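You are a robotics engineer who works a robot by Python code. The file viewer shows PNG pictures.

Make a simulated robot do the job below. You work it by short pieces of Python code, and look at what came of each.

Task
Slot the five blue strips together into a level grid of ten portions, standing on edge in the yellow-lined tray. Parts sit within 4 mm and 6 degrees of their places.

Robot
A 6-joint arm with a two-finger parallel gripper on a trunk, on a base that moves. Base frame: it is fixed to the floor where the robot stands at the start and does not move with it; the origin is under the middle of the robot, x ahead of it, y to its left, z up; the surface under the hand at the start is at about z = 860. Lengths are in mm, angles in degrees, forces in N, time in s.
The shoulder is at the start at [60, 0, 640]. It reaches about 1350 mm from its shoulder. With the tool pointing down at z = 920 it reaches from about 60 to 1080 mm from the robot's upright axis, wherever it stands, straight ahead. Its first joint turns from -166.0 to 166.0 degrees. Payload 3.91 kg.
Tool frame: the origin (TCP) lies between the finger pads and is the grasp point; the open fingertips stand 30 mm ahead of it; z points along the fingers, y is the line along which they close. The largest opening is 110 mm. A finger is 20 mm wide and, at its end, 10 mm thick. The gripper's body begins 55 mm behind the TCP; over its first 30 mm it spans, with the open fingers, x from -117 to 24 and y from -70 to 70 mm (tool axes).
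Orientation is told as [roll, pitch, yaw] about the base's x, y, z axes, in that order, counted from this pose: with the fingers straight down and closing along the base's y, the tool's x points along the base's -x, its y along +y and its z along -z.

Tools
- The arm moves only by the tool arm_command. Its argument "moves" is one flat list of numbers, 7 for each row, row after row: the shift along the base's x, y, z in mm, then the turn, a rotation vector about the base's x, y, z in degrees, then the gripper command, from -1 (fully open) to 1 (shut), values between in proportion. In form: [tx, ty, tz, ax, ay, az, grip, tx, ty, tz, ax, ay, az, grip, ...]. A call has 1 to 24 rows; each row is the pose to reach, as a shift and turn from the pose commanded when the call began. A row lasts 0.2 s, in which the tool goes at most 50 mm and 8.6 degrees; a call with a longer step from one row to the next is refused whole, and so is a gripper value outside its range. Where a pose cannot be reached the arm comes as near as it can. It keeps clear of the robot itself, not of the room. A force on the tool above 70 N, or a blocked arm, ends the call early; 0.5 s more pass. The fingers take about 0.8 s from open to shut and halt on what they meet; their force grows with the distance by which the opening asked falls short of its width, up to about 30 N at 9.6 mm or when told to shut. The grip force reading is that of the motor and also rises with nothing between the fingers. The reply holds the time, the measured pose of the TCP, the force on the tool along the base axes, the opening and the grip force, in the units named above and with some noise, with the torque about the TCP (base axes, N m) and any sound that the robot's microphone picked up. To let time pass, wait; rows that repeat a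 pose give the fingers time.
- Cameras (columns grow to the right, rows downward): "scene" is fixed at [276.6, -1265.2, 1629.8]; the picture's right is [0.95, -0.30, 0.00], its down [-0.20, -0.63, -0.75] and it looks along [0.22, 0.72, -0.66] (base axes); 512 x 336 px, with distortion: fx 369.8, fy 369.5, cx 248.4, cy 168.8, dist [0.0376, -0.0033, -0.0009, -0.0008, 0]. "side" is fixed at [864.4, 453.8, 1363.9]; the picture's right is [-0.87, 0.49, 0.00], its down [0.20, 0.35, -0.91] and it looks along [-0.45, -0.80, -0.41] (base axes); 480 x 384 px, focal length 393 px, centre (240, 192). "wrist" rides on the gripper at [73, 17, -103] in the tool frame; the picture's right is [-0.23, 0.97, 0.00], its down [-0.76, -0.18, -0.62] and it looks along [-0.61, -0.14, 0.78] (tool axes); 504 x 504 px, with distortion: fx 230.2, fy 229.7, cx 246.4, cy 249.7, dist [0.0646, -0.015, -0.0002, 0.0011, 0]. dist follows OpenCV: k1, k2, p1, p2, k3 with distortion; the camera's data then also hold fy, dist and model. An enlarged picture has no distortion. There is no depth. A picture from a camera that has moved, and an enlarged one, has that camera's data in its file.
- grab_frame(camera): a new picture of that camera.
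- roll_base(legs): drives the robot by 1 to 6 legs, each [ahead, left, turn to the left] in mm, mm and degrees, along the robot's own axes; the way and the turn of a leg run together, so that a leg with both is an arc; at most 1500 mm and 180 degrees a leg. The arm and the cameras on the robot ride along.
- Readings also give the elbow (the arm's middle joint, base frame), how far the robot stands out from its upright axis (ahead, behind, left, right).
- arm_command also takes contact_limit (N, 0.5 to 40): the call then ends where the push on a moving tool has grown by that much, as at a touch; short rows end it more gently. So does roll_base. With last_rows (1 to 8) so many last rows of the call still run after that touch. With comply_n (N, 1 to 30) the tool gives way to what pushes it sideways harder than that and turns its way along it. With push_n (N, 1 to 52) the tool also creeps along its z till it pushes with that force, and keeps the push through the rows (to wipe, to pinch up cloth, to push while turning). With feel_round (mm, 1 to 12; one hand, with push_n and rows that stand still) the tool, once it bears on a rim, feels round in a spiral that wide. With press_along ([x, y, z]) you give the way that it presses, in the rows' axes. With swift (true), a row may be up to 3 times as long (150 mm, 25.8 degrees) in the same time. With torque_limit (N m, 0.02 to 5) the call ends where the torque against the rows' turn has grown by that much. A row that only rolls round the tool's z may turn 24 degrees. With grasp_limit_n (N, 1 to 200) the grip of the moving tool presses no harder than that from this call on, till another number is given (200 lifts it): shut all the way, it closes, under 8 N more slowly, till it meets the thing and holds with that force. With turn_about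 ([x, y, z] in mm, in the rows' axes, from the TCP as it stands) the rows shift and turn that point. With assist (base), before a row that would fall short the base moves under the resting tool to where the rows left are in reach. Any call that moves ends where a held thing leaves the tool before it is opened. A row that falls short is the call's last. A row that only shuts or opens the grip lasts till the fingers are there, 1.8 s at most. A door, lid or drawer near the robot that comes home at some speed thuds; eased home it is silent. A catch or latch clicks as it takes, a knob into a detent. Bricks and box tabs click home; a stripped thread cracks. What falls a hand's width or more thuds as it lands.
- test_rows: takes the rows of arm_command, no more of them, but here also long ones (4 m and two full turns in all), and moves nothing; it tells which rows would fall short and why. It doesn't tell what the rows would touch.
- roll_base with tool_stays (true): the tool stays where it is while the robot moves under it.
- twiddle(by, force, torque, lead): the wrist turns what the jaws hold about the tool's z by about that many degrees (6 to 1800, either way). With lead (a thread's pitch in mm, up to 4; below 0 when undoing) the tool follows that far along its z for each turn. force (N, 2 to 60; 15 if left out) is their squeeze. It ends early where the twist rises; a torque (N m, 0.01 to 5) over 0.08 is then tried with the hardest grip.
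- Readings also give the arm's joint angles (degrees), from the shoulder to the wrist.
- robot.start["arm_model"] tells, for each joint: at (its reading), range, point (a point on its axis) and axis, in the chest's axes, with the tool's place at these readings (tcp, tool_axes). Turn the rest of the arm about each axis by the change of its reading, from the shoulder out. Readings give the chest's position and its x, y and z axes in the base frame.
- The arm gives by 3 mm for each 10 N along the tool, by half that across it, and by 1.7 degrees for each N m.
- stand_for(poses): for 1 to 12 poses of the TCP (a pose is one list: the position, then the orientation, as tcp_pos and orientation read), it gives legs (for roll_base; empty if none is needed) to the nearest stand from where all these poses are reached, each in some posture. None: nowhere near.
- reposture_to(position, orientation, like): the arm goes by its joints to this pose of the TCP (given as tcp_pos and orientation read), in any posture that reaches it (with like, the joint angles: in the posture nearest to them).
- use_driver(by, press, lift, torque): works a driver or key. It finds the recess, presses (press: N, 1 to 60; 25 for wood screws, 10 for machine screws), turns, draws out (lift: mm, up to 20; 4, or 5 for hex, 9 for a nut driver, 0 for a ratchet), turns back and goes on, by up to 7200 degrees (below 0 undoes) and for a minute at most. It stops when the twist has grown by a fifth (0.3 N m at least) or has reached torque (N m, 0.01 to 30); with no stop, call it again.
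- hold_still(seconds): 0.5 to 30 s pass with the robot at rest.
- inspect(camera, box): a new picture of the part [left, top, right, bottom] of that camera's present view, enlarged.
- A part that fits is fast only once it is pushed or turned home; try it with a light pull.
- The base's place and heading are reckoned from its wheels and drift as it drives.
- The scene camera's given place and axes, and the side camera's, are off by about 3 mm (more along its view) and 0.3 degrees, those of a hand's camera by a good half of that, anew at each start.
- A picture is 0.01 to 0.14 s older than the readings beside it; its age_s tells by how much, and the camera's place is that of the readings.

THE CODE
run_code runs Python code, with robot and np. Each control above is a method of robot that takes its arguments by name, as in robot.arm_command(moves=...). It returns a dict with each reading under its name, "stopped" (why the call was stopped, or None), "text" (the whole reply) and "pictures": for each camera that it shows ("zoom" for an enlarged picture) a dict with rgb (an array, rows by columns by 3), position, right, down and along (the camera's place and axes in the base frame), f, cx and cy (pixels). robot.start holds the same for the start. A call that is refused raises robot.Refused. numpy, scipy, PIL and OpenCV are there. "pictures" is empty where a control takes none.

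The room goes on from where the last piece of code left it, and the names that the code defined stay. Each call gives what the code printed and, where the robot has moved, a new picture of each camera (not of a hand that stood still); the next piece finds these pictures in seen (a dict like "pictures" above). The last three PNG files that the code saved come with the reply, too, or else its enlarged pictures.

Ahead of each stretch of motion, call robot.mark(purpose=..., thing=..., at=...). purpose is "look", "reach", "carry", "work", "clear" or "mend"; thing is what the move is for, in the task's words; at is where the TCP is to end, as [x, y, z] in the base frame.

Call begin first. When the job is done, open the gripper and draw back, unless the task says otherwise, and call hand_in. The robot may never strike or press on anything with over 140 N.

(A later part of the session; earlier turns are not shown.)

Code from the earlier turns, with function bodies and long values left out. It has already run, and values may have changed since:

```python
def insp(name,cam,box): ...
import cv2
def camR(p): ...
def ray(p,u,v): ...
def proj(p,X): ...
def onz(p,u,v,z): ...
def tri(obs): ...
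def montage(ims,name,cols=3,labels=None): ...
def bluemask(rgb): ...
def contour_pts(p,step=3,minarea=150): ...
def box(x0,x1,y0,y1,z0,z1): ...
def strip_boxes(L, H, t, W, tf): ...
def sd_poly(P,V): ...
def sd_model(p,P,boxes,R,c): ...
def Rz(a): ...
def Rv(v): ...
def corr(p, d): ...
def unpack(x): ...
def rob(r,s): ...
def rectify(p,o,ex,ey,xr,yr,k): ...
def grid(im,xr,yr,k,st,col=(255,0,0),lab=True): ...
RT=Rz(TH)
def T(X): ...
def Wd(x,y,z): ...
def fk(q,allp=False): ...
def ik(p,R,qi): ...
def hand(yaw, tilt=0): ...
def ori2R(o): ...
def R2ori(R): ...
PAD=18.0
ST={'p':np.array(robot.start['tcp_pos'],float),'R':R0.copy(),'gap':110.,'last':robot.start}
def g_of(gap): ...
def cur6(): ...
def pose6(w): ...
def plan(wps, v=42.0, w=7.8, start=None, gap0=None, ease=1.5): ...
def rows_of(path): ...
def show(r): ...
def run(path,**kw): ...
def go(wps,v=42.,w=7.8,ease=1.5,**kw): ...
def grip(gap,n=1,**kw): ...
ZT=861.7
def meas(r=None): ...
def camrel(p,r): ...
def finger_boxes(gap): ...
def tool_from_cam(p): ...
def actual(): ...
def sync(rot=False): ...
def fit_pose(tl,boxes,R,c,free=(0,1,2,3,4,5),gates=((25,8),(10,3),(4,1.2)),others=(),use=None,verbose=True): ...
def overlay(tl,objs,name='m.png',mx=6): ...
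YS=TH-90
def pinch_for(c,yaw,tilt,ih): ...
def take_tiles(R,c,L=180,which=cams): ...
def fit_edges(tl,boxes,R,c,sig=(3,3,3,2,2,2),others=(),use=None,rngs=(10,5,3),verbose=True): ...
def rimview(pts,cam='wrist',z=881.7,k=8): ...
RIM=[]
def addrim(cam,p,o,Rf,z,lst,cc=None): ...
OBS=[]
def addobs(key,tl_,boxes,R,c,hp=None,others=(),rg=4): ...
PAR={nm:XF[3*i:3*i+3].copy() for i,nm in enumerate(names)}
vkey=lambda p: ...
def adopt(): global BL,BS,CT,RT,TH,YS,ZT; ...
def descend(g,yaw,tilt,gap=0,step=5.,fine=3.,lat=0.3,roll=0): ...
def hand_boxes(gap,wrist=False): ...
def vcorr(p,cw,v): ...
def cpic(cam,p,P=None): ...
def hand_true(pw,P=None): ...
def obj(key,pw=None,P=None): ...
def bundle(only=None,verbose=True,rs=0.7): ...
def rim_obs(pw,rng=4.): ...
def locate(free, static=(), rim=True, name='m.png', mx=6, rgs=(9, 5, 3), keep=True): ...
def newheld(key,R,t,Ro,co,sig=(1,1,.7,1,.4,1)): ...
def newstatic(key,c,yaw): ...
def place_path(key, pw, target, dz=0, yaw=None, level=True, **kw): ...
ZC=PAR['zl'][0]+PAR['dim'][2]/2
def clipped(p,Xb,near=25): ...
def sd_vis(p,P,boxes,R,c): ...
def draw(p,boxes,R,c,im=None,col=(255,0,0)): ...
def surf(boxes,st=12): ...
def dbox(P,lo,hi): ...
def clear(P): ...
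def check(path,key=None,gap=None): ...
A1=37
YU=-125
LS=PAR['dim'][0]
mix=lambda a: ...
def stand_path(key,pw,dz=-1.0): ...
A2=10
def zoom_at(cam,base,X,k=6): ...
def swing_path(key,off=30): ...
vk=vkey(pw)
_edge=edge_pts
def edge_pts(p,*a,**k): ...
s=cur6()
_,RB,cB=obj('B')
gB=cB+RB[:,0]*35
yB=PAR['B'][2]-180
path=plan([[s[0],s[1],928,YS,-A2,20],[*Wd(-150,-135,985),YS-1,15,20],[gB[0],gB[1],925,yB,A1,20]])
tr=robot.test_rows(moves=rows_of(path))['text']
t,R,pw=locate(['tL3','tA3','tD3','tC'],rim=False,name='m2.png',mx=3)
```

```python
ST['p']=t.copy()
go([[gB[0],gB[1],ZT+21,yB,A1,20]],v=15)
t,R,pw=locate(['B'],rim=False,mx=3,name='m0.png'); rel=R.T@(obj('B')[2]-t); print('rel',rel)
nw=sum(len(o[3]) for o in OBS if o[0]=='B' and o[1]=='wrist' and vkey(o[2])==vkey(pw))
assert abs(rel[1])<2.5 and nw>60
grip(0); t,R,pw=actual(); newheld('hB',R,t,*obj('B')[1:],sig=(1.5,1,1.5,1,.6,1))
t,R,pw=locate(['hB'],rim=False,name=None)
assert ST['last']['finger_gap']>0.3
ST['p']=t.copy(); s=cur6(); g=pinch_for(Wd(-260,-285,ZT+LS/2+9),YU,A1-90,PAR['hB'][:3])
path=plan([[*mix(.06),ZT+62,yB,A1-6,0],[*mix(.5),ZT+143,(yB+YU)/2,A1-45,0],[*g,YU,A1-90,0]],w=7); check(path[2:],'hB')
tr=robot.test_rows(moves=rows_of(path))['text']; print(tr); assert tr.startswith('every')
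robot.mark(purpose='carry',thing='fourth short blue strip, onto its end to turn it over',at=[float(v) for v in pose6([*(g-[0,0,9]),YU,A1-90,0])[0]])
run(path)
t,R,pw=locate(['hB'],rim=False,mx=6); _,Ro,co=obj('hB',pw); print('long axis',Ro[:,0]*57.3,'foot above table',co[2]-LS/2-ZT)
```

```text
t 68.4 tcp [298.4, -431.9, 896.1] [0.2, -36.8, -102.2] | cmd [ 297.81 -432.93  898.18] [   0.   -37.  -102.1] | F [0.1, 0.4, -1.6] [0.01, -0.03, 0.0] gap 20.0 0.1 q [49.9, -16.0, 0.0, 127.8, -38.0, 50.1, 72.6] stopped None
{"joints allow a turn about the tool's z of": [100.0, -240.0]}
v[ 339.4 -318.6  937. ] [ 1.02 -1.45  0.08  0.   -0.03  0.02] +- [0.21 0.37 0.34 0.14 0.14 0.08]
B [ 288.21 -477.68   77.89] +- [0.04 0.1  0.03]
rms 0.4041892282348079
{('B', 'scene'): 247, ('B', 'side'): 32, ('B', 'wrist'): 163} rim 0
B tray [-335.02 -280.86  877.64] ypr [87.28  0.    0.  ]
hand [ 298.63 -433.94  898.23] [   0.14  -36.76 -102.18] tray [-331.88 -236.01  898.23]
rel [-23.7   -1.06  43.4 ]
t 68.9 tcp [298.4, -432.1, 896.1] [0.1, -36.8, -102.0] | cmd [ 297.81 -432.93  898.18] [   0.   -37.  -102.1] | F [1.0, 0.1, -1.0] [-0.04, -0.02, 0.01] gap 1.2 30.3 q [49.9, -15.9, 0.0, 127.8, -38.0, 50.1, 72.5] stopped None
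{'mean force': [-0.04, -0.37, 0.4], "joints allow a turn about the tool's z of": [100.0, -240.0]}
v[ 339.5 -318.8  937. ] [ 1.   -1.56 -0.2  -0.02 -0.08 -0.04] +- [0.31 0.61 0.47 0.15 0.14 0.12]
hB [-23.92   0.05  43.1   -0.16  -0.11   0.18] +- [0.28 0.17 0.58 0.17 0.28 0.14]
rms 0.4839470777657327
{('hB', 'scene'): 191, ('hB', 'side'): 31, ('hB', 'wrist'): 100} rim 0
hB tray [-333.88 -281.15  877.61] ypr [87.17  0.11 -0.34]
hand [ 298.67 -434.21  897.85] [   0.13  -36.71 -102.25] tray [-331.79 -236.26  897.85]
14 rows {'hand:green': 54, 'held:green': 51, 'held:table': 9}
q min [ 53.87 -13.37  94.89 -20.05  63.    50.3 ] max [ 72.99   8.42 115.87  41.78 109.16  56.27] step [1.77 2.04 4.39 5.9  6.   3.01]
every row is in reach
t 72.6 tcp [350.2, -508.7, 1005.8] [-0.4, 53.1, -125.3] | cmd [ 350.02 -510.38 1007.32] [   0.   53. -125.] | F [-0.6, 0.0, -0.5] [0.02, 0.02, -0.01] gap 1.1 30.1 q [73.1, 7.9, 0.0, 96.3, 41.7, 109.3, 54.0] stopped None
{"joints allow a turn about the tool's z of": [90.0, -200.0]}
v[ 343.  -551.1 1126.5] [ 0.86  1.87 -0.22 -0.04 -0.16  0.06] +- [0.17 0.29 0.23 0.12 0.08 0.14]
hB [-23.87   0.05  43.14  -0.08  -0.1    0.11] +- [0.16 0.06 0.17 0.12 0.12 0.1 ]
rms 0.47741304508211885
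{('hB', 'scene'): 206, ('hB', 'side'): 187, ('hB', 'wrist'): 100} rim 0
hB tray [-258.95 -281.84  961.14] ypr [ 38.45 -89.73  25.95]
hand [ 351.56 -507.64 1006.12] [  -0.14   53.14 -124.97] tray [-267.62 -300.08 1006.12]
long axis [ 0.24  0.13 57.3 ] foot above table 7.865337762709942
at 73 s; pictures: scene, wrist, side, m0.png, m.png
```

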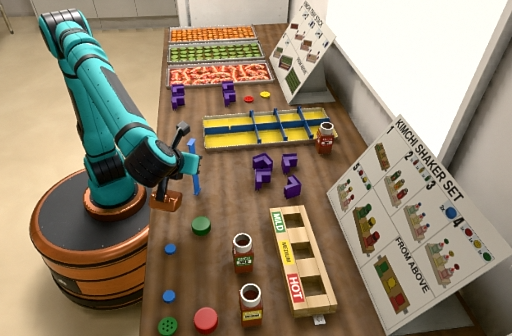

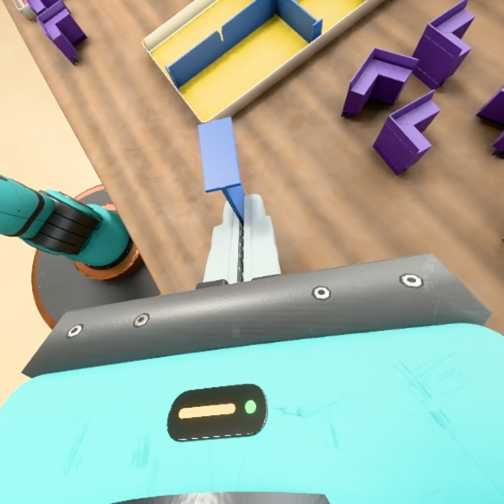

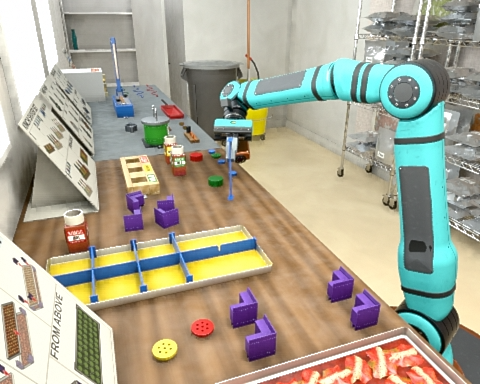

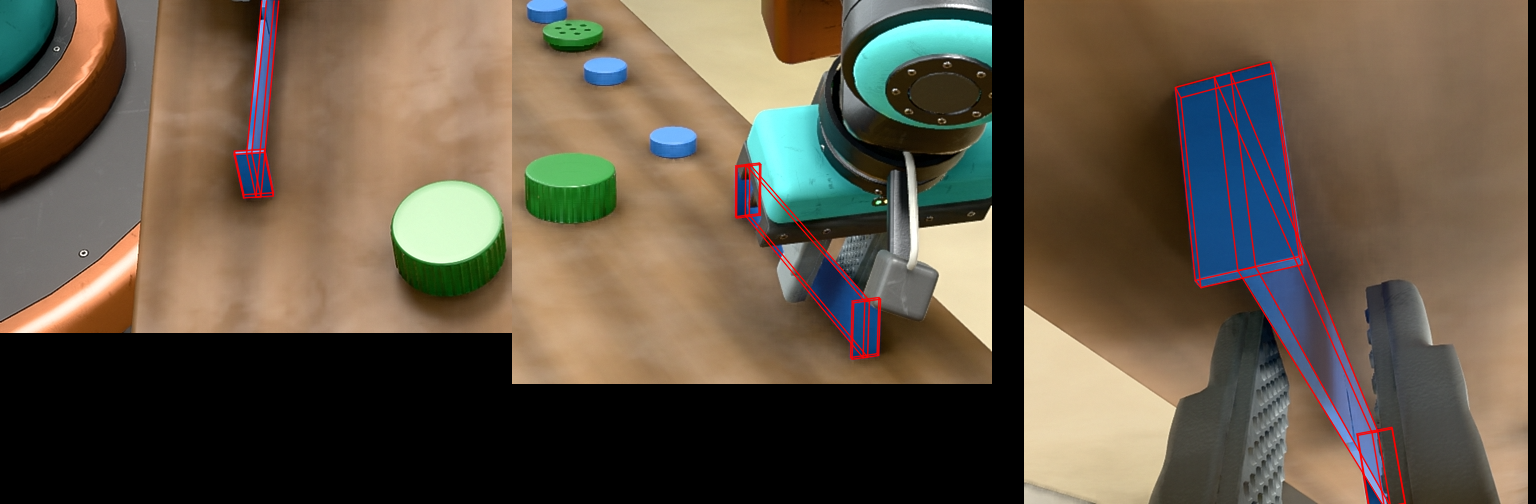

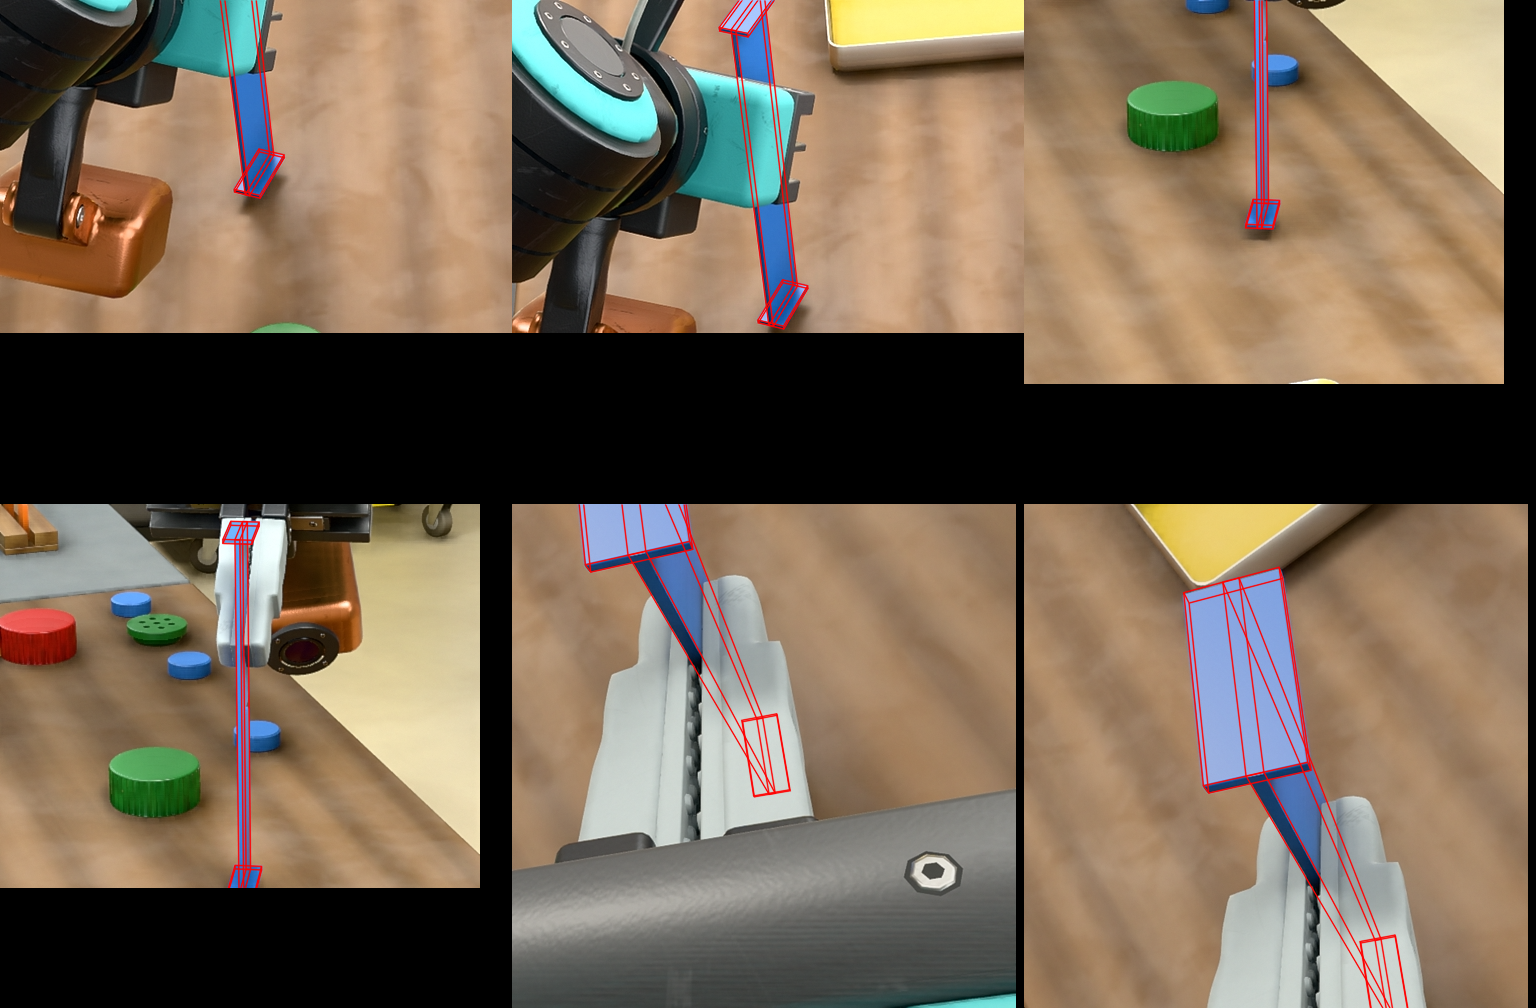

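```python
r=run(stand_path('hB',pw),contact_limit=3)
t,R,pw=locate(['hB'],rim=False,name=None,keep=False); _,Ro,co=obj('hB',pw); h=co[2]-LS/2-ZT; print('long axis',Ro[:,0]*57.3,'foot above table',h)
assert h<0.6 and np.hypot(*Ro[:2,0])*57.3<1
robot.mark(purpose='clear',thing='fourth short blue strip',at=[float(v) for v in t])
grip(14)
yu=np.degrees(np.arctan2(Ro[1,1],Ro[0,1]))-90; yu=(yu-YU+90)%180-90+YU; newstatic('uB',co,yu)
t,R,pw=locate(['uB'],rim=False,mx=6); print('rel',R.T@(obj('uB')[2]-t))
ST['p']=t.copy(); path,e2=swing_path('uB'); check(path); print(robot.test_rows(moves=rows_of(path))['text'])
```

```text
t 74.1 tcp [348.2, -508.6, 997.8] [0.2, 53.2, -124.8] | cmd [ 351.52 -507.66  997.2 ] [   0.06   53.39 -124.81] | F [0.5, 0.8, 1.8] [0.01, 0.02, 0.03] gap 1.1 30.0 q [73.2, 8.0, 0.0, 97.1, 41.8, 108.7, 53.0] stopped None
{"joints allow a turn about the tool's z of": [90.0, -200.0]}
v[ 340.8 -551.4 1117.1] [ 1.38  2.    0.9   0.   -0.13  0.06] +- [0.17 0.28 0.19 0.11 0.08 0.14]
hB [-23.84   0.05  43.15  -0.02  -0.09   0.05] +- [0.08 0.04 0.13 0.11 0.07 0.08]
rms 0.46744926520073404
{('hB', 'scene'): 163, ('hB', 'side'): 183, ('hB', 'wrist'): 100} rim 0
hB tray [-259.19 -281.99  953.07] ypr [ 171.85  -89.78 -107.45]
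hand [ 350.92 -507.8   997.92] [   0.41   53.44 -124.62] tray [-268.23 -300.34  997.92]
long axis [-0.21  0.07 57.3 ] foot above table -0.20565543533530217
t 74.7 tcp [348.7, -508.3, 997.3] [0.1, 53.3, -124.9] | cmd [ 351.52 -507.66  997.2 ] [   0.06   53.39 -124.81] | F [-0.2, 0.5, 0.0] [0.0, -0.01, -0.01] gap 14.2 0.1 q [73.2, 8.0, 0.0, 97.2, 41.8, 108.6, 53.1] stopped None
{'mean force': [0.17, -0.31, 0.72], "joints allow a turn about the tool's z of": [90.0, -200.0]}
v[ 341.3 -551.7 1116.3] [ 1.09  1.89  0.25 -0.08 -0.1  -0.01] +- [0.26 0.52 0.51 0.15 0.13 0.14]
uB [ 363.09 -491.31 -124.75] +- [0.11 0.19 0.25]
rms 0.46495925755464124
{('uB', 'scene'): 153, ('uB', 'side'): 193, ('uB', 'wrist'): 121} rim 0
uB tray [-258.92 -282.09  953.28] ypr 
hand [ 350.94 -508.03  996.51] [   0.3    53.39 -124.67] tray [-268.17 -300.57  996.51]
rel [-22.38   0.26  42.37]
21 rows {'hand:purple': 62, 'hand:green': 48, 'hand:tray': 34, 'hand:table': 40}
q min [ 35.51  -5.36  94.95 -81.47  75.76  53.32] max [ 72.52   8.05 119.81  40.19 107.43 117.22] step [2.58 1.38 2.35 7.4  3.14 4.92]
every row is in reach
at 75 s; pictures: scene, wrist, side, m.png
```

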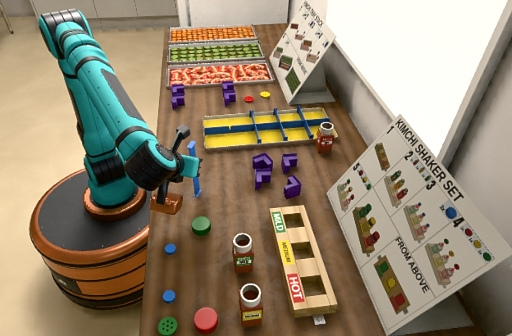

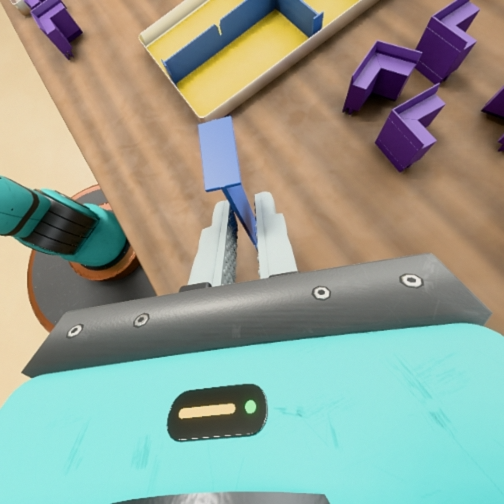

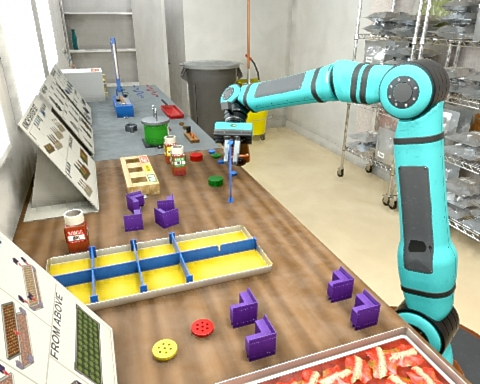

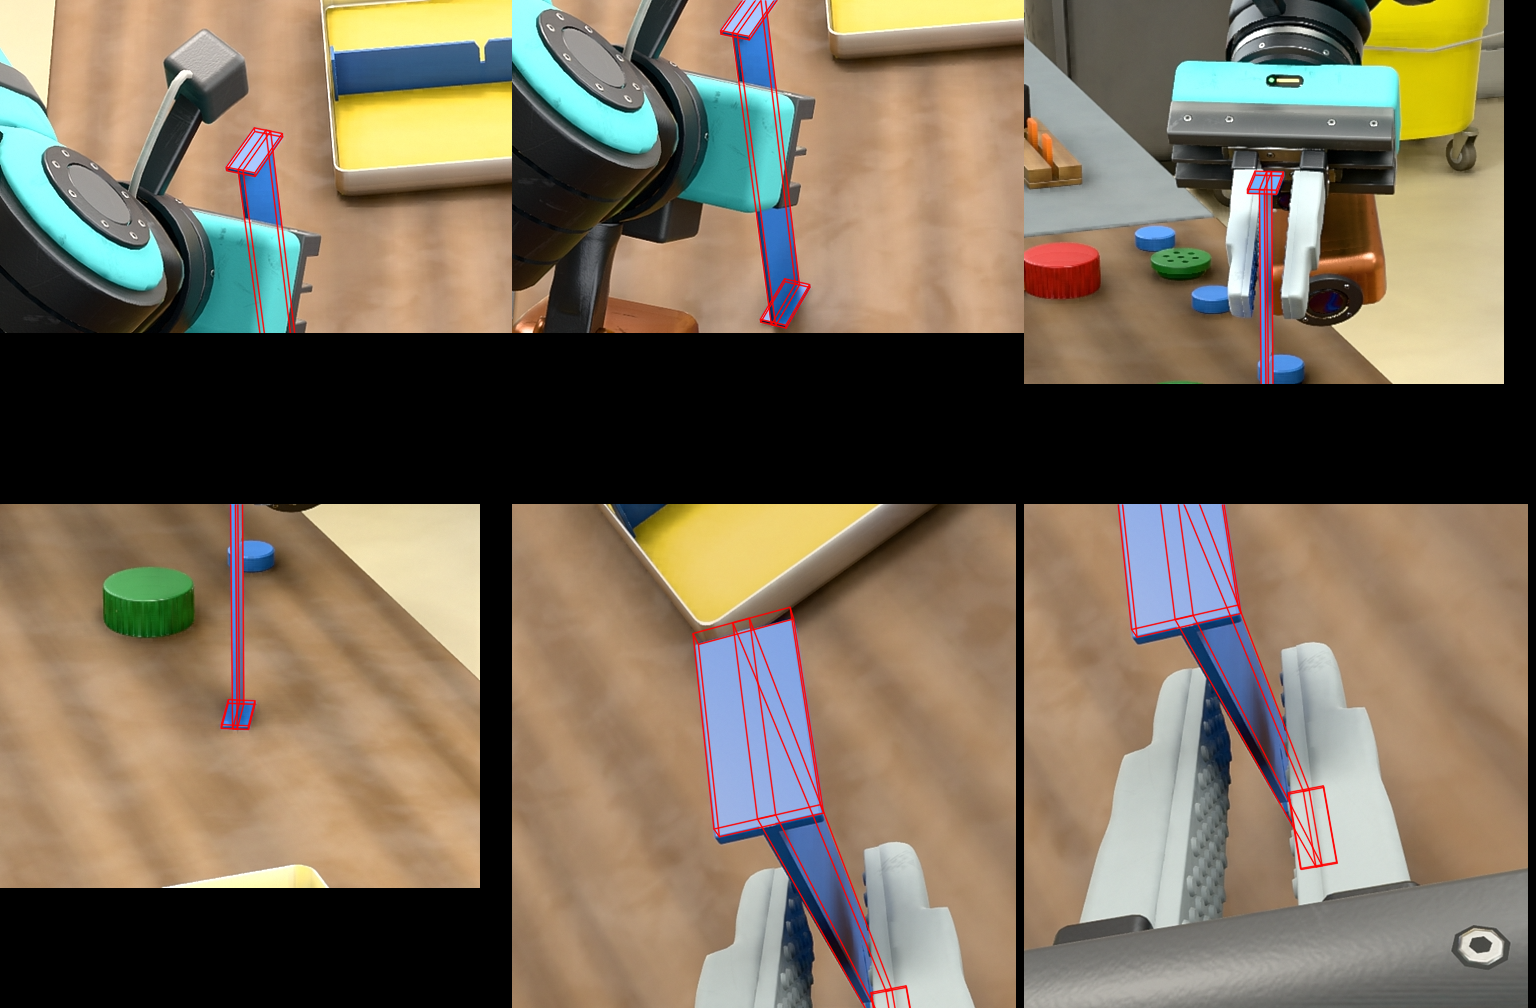

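```python
OBS[:]=[o for o in OBS if not(o[0]=='uB' and o[1]=='wrist')]
robot.mark(purpose='reach',thing='fourth short blue strip, from its unslotted edge',at=[float(v) for v in pose6(path[-1])[0]])
run(path)
t,R,pw=locate(['uB'],rim=False,mx=6); print('rel',R.T@(obj('uB')[2]-t), 'pinch',t+R[:,2]*PAD-e2,'normal in tool',(R.T@obj('uB')[1][:,1])*57.3)
```

```text
t 79.4 tcp [374.5, -474.5, 986.6] [-0.6, -79.9, -124.0] | cmd [ 375.47 -473.46  986.4 ] [   0.    -80.   -124.75] | F [0.2, 0.7, -0.4] [-0.01, 0.01, 0.05] gap 25.8 0.0 q [35.7, -2.7, 0.0, 120.0, -81.5, 84.3, 116.8] stopped None
{"joints allow a turn about the tool's z of": [50.0, -290.0]}
v[ 454.1 -389.4  932.8] [ 0.86  0.05 -0.   -0.04 -0.05  0.12] +- [0.78 0.86 1.2  0.12 0.11 0.14]
uB [ 363.09 -491.29 -125.21] +- [0.08 0.15 0.18]
rms 0.3666650229984131
{('uB', 'scene'): 145, ('uB', 'side'): 44, ('uB', 'wrist'): 323} rim 0
uB tray [-258.92 -282.06  953.28] ypr 
hand [ 376.32 -473.88  986.62] [  -0.67  -79.88 -123.77] tray [-248.71 -262.73  986.62]
rel [28.99 -1.   27.36] pinch [ 0.92 -0.46  0.18] normal in tool [-0.25 57.29  0.75]
at 79 s; pictures: scene, wrist, side, m.png
```

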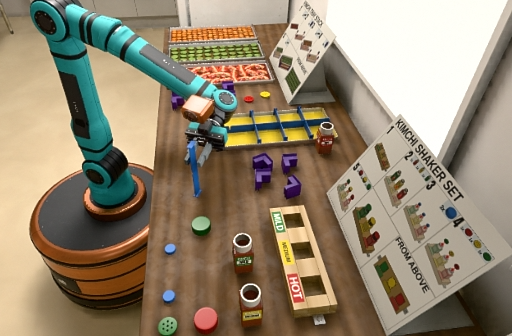

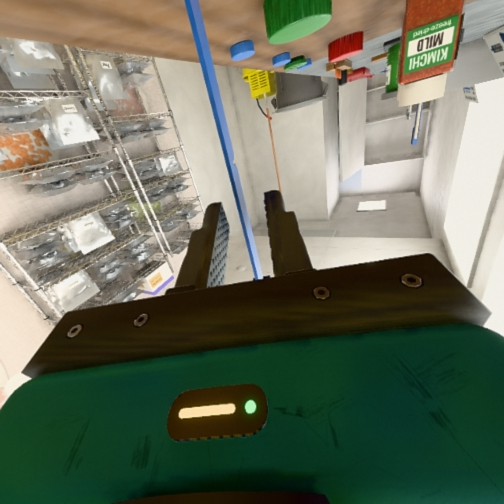

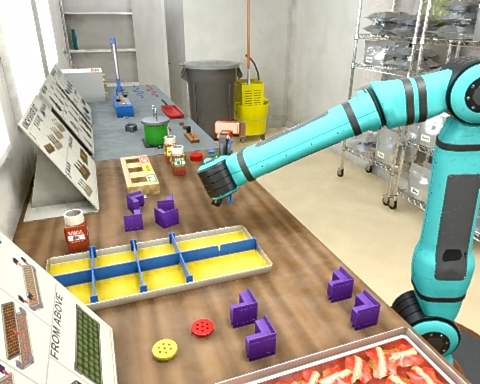

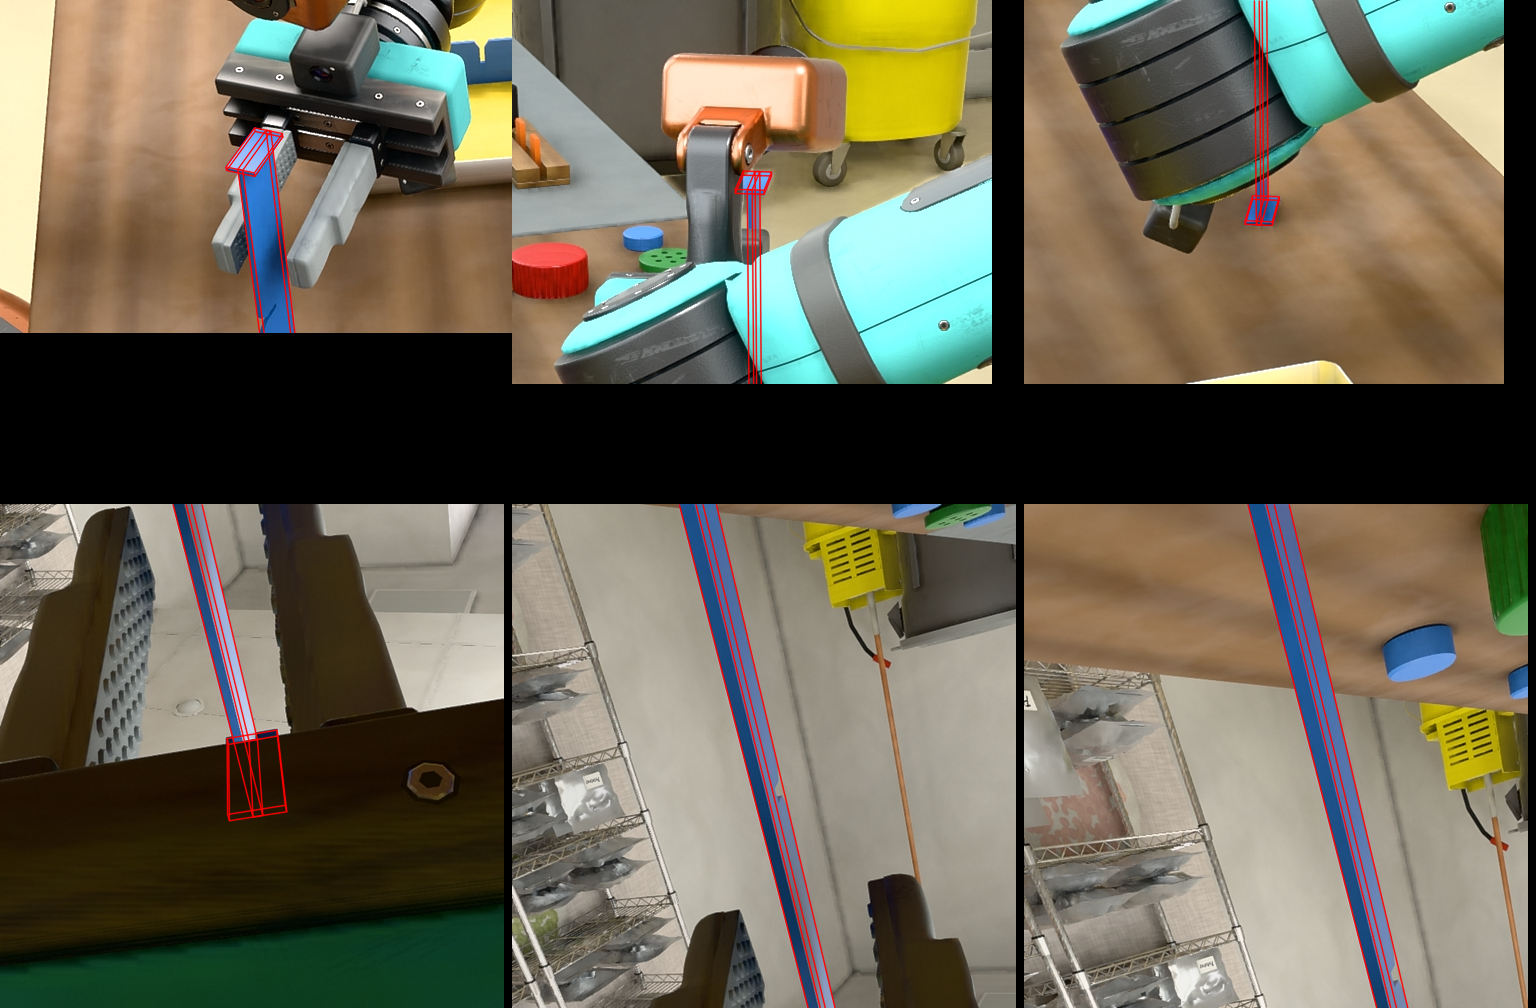

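```python
v_=PAR[vkey(pw)].copy(); grip(0); t,R,pw=actual(); PAR[vkey(pw)]=v_; t,R=hand_true(pw); newheld('hB2',R,t,*obj('uB')[1:],sig=(1.5,1,1.5,1,.6,1))
t,R,pw=locate(['hB2'],rim=False,name=None)
ST['p']=t.copy(); s=cur6(); _,RtL,ctL=obj('tL3'); slot2=ctL+RtL[:,0]*135; print(T(slot2))
g=pinch_for(slot2+[0,0,39],YS,-A2,PAR['hB2'][:3])
path=plan([[*mix(.04),s[2]+28,YU+1,90-A2-8,0],[*mix(.5),1028,(YU+YS)/2,28,0],[*mix(.95),965,YS,-A2+2,0],[*g,YS,-A2,0]],w=7); check(path[1:],'hB2')
tr=robot.test_rows(moves=rows_of(path))['text']; print(tr)
assert tr.startswith('every') and ST['last']['finger_gap']>0.3
robot.mark(purpose='carry',thing='fourth short blue strip',at=[float(v) for v in pose6([*(g-[0,0,39]),YS,-A2,0])[0]])
run(path)
t,R,pw=locate(['hB2'],['tL3','tA3','tC'],mx=9,rgs=(12,9,5,3))
```

```text
t 80.0 tcp [374.0, -474.0, 986.3] [-1.0, -79.9, -123.4] | cmd [ 375.47 -473.46  986.4 ] [   0.    -80.   -124.75] | F [1.0, -1.3, 0.4] [-0.02, 0.0, 0.02] gap 1.1 30.4 q [35.7, -2.8, 0.0, 120.1, -81.6, 84.3, 116.8] stopped None
{'mean force': [0.13, 0.1, 0.16], "joints allow a turn about the tool's z of": [50.0, -290.0]}
v[ 452.4 -389.3  933. ] [ 1.41 -0.56 -0.01 -0.03 -0.05  0.05] +- [0.57 0.67 0.94 0.13 0.12 0.15]
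hB2 [29.43 -0.23 26.3   0.42 -0.02  0.05] +- [0.94 0.13 0.85 0.16 0.2  0.09]
rms 0.3629235274883857
{('hB2', 'scene'): 133, ('hB2', 'side'): 42, ('hB2', 'wrist'): 241} rim 0
hB2 tray [-258.96 -281.96  953.27] ypr [159.88  89.83 -84.51]
hand [ 375.09 -474.29  986.86] [  -0.84  -79.9  -123.75] tray [-249.85 -263.34  986.86]
[-135.43    0.25  881.59]
15 rows {'hand:purple': 54, 'hand:tray': 12, 'hand:table': 46, 'held:purple2': 69, 'held:tray': 9, 'held:table': 27}
q min [ 33.12  -8.31 102.3  -72.95  78.68  64.21] max [ 35.2   -3.55 115.4    9.29  83.66 109.56] step [0.67 1.21 2.9  6.94 2.64 4.23]
every row is in reach
t 83.9 tcp [523.8, -265.2, 941.5] [0.1, 9.8, -99.2] | cmd [ 525.74 -266.05  941.38] [  0.    10.   -99.39] | F [0.6, 0.8, 0.0] [-0.01, 0.0, -0.01] gap 1.0 29.9 q [33.2, -4.2, 0.0, 108.4, 9.2, 79.6, 64.1] stopped None
{"joints allow a turn about the tool's z of": [100.0, -230.0]}
v[ 551.6 -215.8 1056.9] [-1.48  0.49 -0.55 -0.04 -0.07  0.05] +- [0.12 0.09 0.11 0.07 0.07 0.03]
hB2 [29.65 -0.37 25.98  0.24  0.06 -0.04] +- [0.2  0.05 0.16 0.14 0.13 0.06]
rms 0.37758832282767046
{('hB2', 'scene'): 0, ('hB2', 'side'): 77, ('hB2', 'wrist'): 220, ('tL3', 'scene'): 0, ('tL3', 'side'): 0, ('tL3', 'wrist'): 451, ('tA3', 'scene'): 0, ('tA3', 'side'): 0, ('tA3', 'wrist'): 304, ('tC', 'scene'): 0, ('tC', 'side'): 0, ('tC', 'wrist'): 38} rim 4
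hB2 tray [-136.45   -0.06  921.82] ypr [  90.18    0.26 -179.99]
tL3 tray [ -0.43   0.61 881.59] ypr [-179.85    0.      0.  ]
tA3 tray [-45.54   0.   881.59] ypr [-89.93   0.     0.  ]
tC tray [ 44.37   1.   881.59] ypr [-90.06   0.     0.  ]
hand [ 524.79 -266.27  942.39] [  0.22   9.77 -99.26] tray [-136.1   -33.68  942.39]
at 84 s; pictures: scene, wrist, side, m.png
```

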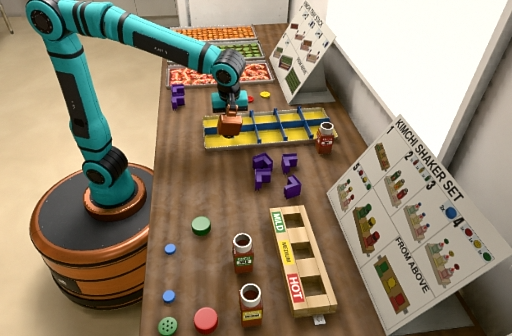

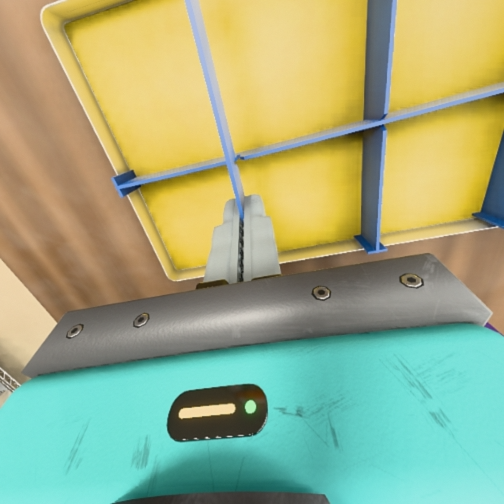

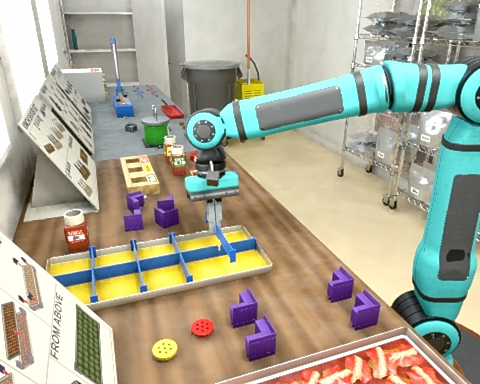

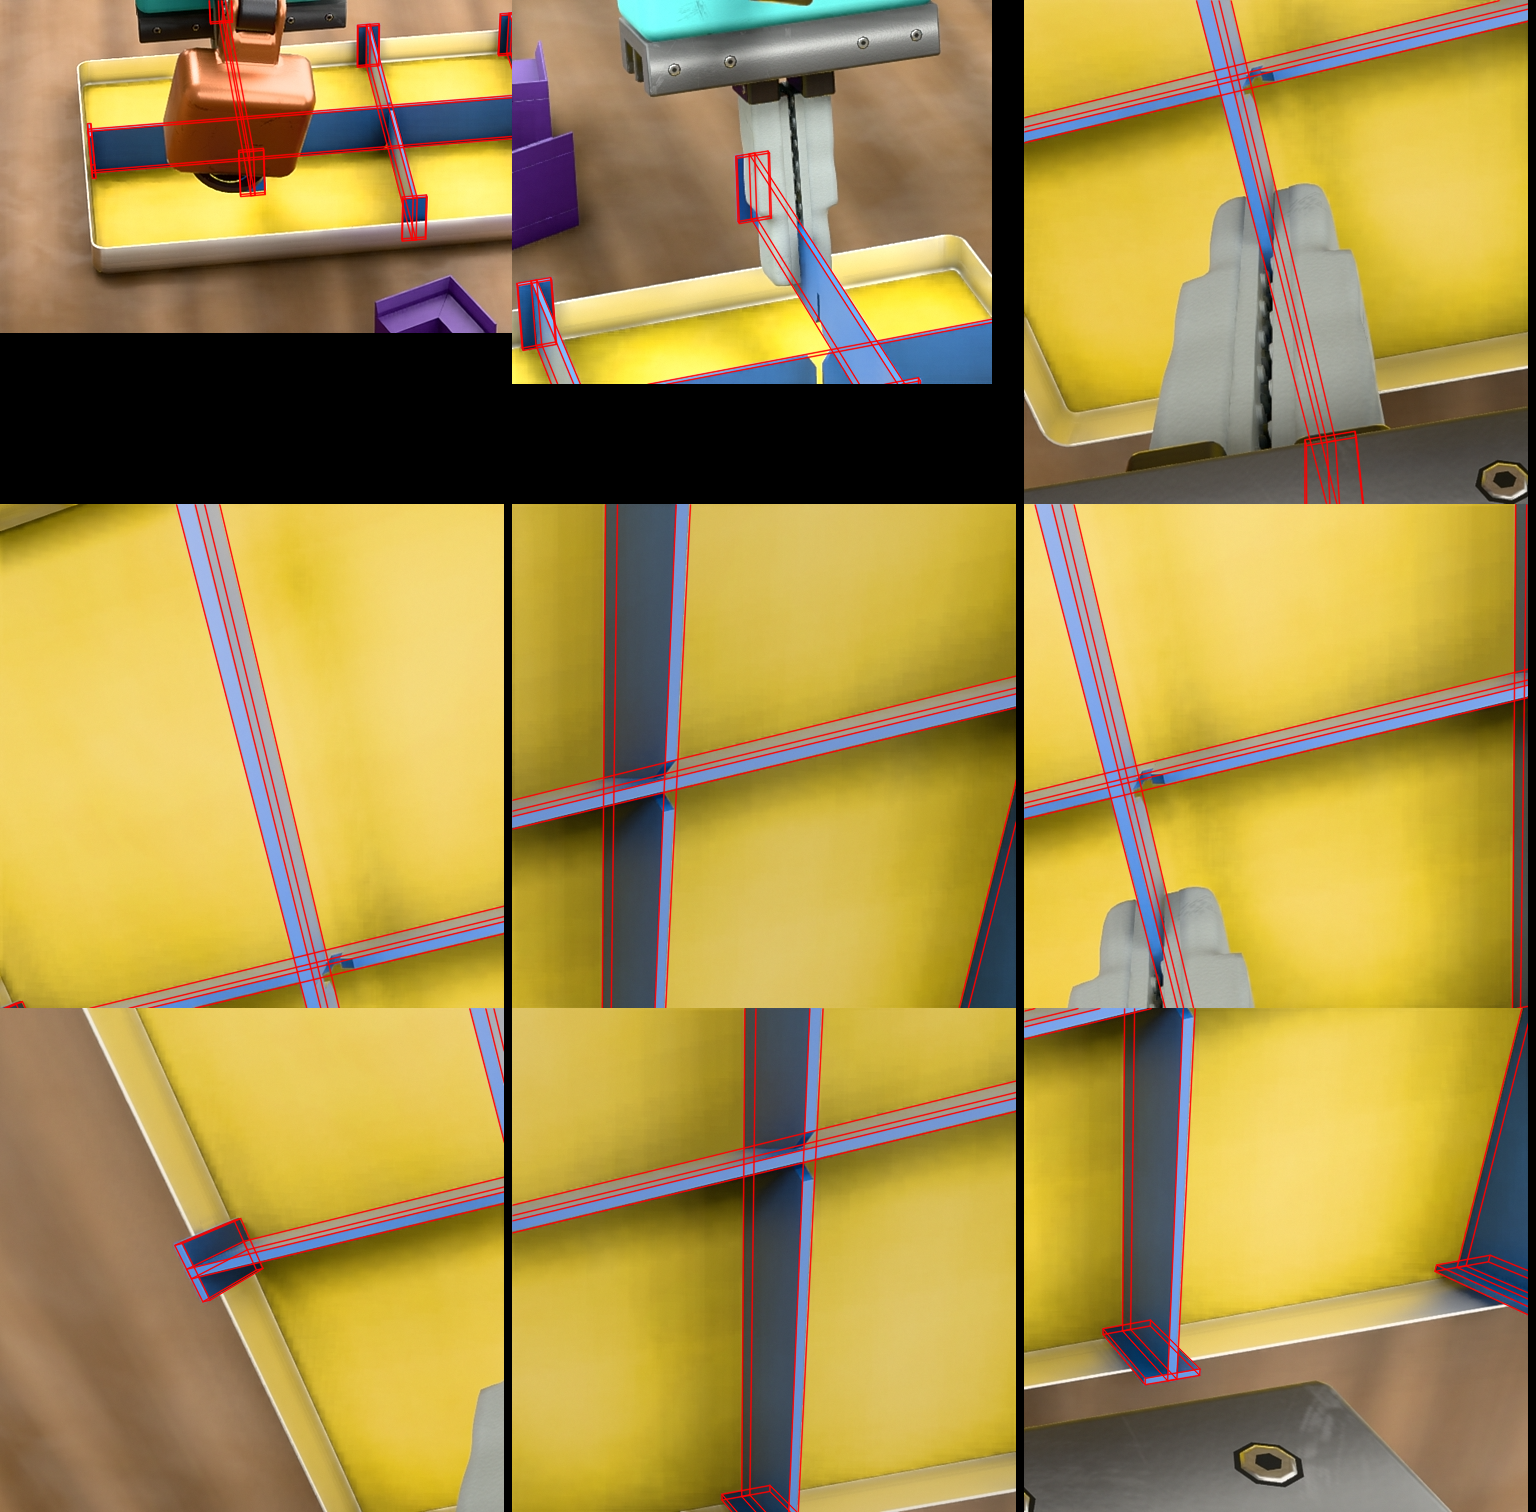

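```python
r=run(place_path('hB2',pw,Wd(-135.6,0,ZC),dz=-1.5,step=3.5,lat=0.2),contact_limit=4)
t,R,pw=locate(['hB2'],['tL3','tA3'],mx=6,keep=False)
```

```text
shift [  0.85   0.06 -41.72] turn [0. 0. 0.]
t 86.9 tcp [525.1, -264.0, 908.2] [0.0, 10.3, -99.3] | cmd [ 525.64 -266.35  900.66] [  0.22   9.77 -99.26] | F [-0.6, -0.6, -0.5] [0.01, -0.04, -0.01] gap 1.0 30.2 q [33.4, -3.3, 0.0, 111.1, 9.7, 76.5, 63.4] stopped stopped in row 13: the force on the tool changed by as much as was asked; the commanded pose now lies on the row's line, as far along as the tool got
{"joints allow a turn about the tool's z of": [100.0, -230.0], 'stopped in row 13': "the force on the tool changed by as much as was asked; the commanded pose now lies on the row's line, as far along as the tool got"}
time_s: 86.9
tcp_pos: [525.1, -264.0, 908.2]
orientation: [0.0, 10.3, -99.3]
wrist_force: [-0.6, -0.6, -0.5]
torque: [0.01, -0.04, -0.01]
finger_gap: 1.0
grasp_force: 30.2
joint angles: [33.4, -3.3, 0.0, 111.1, 9.7, 76.5, 63.4]
elbow: [72.3, -6.8, 1231.8]
joints allow a turn about the tool's z of: [100.0, -230.0]
robot x, y, heading: [0.9, -2.0, -0.3]
stands out: [583.0, 305.0, 305.0, 407.0]
chest position: [61.5, -0.7, 640.1]
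chest axes: [[1.0, 0.0001, -0.0024], [-0.0001, 1.0, 0.0009], [0.0024, -0.0009, 1.0]]
stopped in row 13: the force on the tool changed by as much as was asked; the commanded pose now lies on the row's line, as far along as the tool got
v[ 551.8 -217.2 1023. ] [ 0.01 -1.85  0.25  0.09  0.08  0.55] +- [0.2  0.09 0.18 0.11 0.14 0.05]
hB2 [29.71 -0.43 25.93  0.24  0.04 -0.05] +- [0.21 0.05 0.15 0.13 0.12 0.06]
rms 0.6136833512161245
{('hB2', 'scene'): 0, ('hB2', 'side'): 12, ('hB2', 'wrist'): 174, ('tL3', 'scene'): 0, ('tL3', 'side'): 0, ('tL3', 'wrist'): 344, ('tA3', 'scene'): 0, ('tA3', 'side'): 0, ('tA3', 'wrist'): 226} rim 2
hB2 tray [-135.17   -1.85  888.68] ypr [  90.6    -0.47 -179.59]
tL3 tray [ -0.43   0.61 881.59] ypr [-179.85    0.      0.  ]
tA3 tray [-45.54   0.   881.59] ypr [-89.93   0.     0.  ]
hand [ 526.16 -268.64  908.76] [ -0.19  10.52 -98.91] tray [-134.37  -35.79  908.76]
at 87 s; pictures: scene, wrist, side, m.png
```

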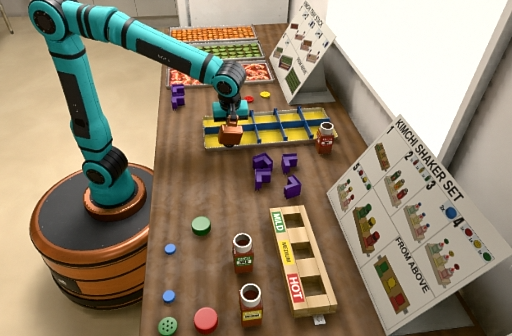

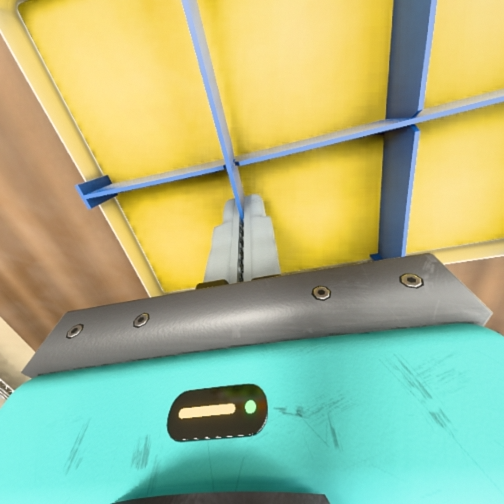

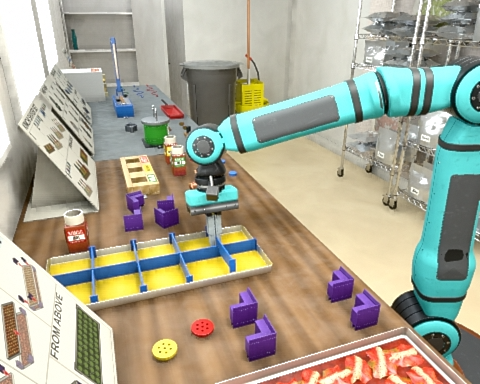

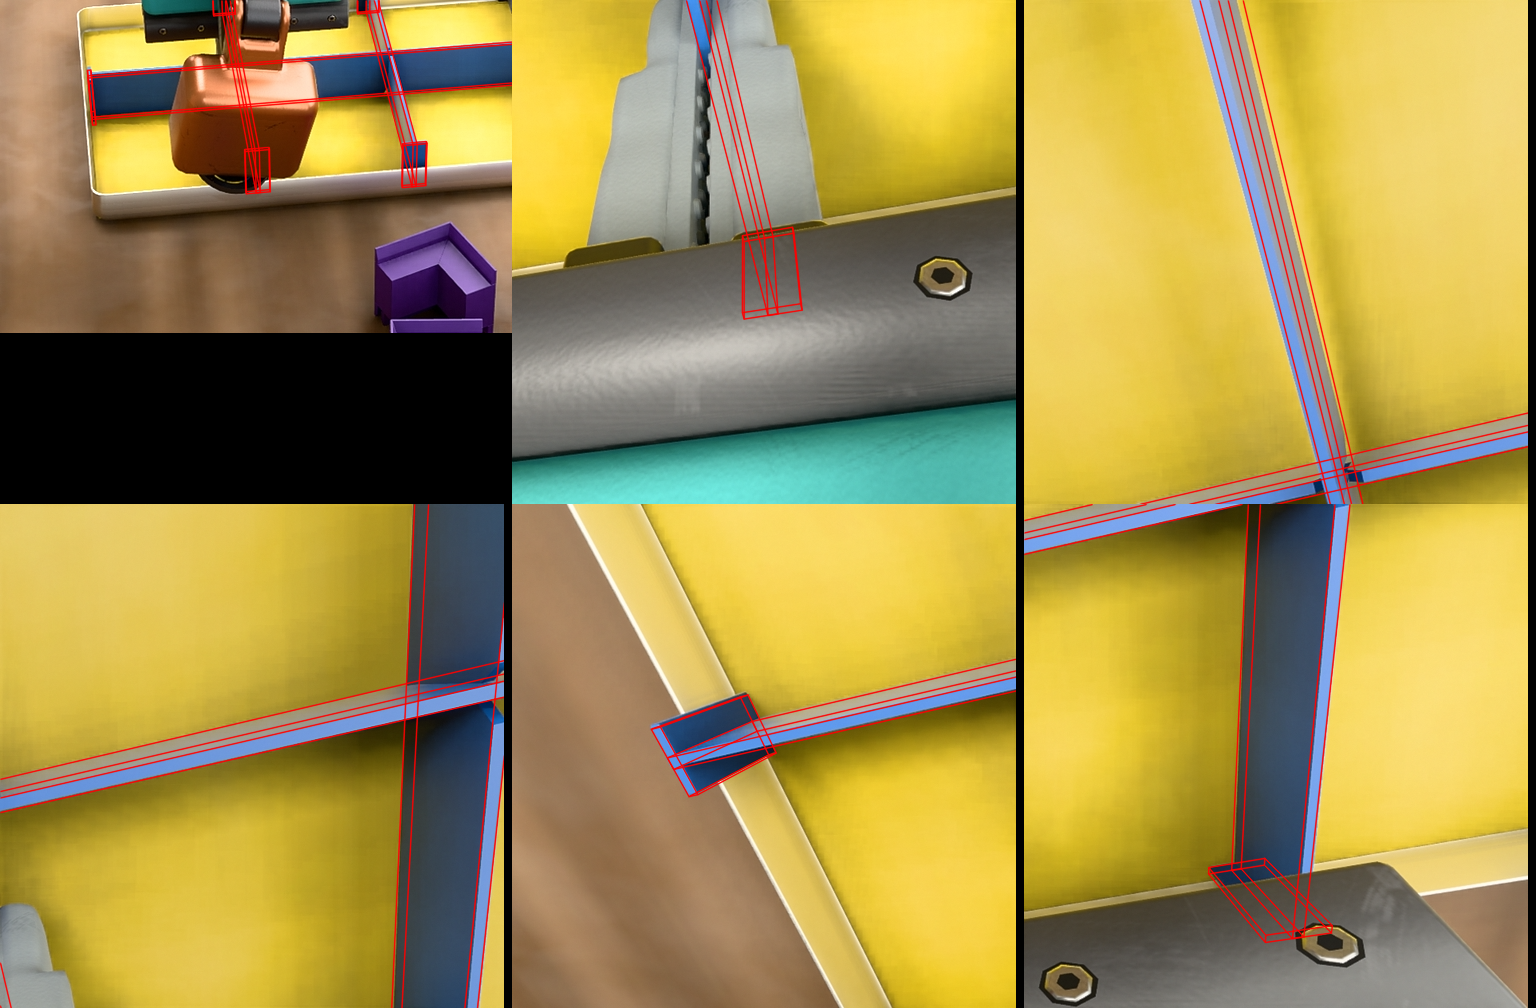

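```python
PAR[vkey(pw)]=np.array([-1.2,0.4,0,0,0,0.]); t,R=hand_true(pw)
newheld('hB3',R,t,*obj('hB2',pw)[1:],sig=(1.5,1,2.5,1,3,1))
for k,k0 in(('tL4','tL3'),('tA4','tA3'),('tD4','tD3'),('tC4','tC')): newstatic(k,obj(k0)[2],PAR[k0][2])
t,R,pw=locate(['hB3','tL4','tA4','tC4','tD4'],name=None,rgs=(12,9,5,3))
ims=[]; co=obj('hB3',pw)[2]
for cam,X,k in(('side',co,6),('side',co+RT@[0,70,0],6),('wrist',co+[0,0,10],6)):
    p=zoom_at(cam,pw if cam=='wrist' else seen[cam],X,k); ims.append(p); 
out=[p['rgb'] for p in ims]
for cam,p in zip(('side','side','wrist'),ims):
    im=None
    for k in('hB3','tL4','tA4'): im=draw(cpic(cam,p),*obj(k,pw),im=im)
    out.append(im)
montage(out,'m.png',3)
```

```text
v[ 551.8 -217.2 1023. ] [-0.23  0.34  0.45 -0.04 -0.07  0.06] +- [0.17 0.12 0.16 0.1  0.12 0.04]
hB3 [31.72 -0.42 22.76  0.27  4.01 -0.12] +- [0.84 0.1  0.47 0.16 0.2  0.1 ]
tL4 [ 664.38 -253.99  170.1 ] +- [0.12 0.05 0.02]
tA4 [ 619.8  -246.83  -99.36] +- [0.09 0.24 0.05]
tC4 [ 708.49 -261.5   -99.46] +- [0.08 0.19 0.06]
tD4 [ 796.96 -276.76  -99.48] +- [0.08 0.2  0.06]
rms 0.3201960931990049
{('hB3', 'scene'): 0, ('hB3', 'side'): 84, ('hB3', 'wrist'): 219, ('tL4', 'scene'): 402, ('tL4', 'side'): 770, ('tL4', 'wrist'): 340, ('tA4', 'scene'): 96, ('tA4', 'side'): 155, ('tA4', 'wrist'): 224, ('tC4', 'scene'): 172, ('tC4', 'side'): 167, ('tC4', 'wrist'): 0, ('tD4', 'scene'): 171, ('tD4', 'side'): 152, ('tD4', 'wrist'): 0} rim 2
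hB3 tray [-135.4     1.63  892.3 ] ypr [  90.18   -4.37 -179.75]
tL4 tray [ -0.39   1.21 881.59] ypr [179.49   0.     0.  ]
tA4 tray [-45.54   1.   881.59] ypr [-89.97   0.     0.  ]
tC4 tray [ 44.36   1.   881.59] ypr [-90.07   0.     0.  ]
tD4 tray [134.13   0.38 881.59] ypr [-90.09   0.     0.  ]
hand [ 525.91 -266.45  908.96] [ -0.02  10.41 -99.37] tray [-134.97  -33.68  908.96]
at 87 s; pictures: m.png
```

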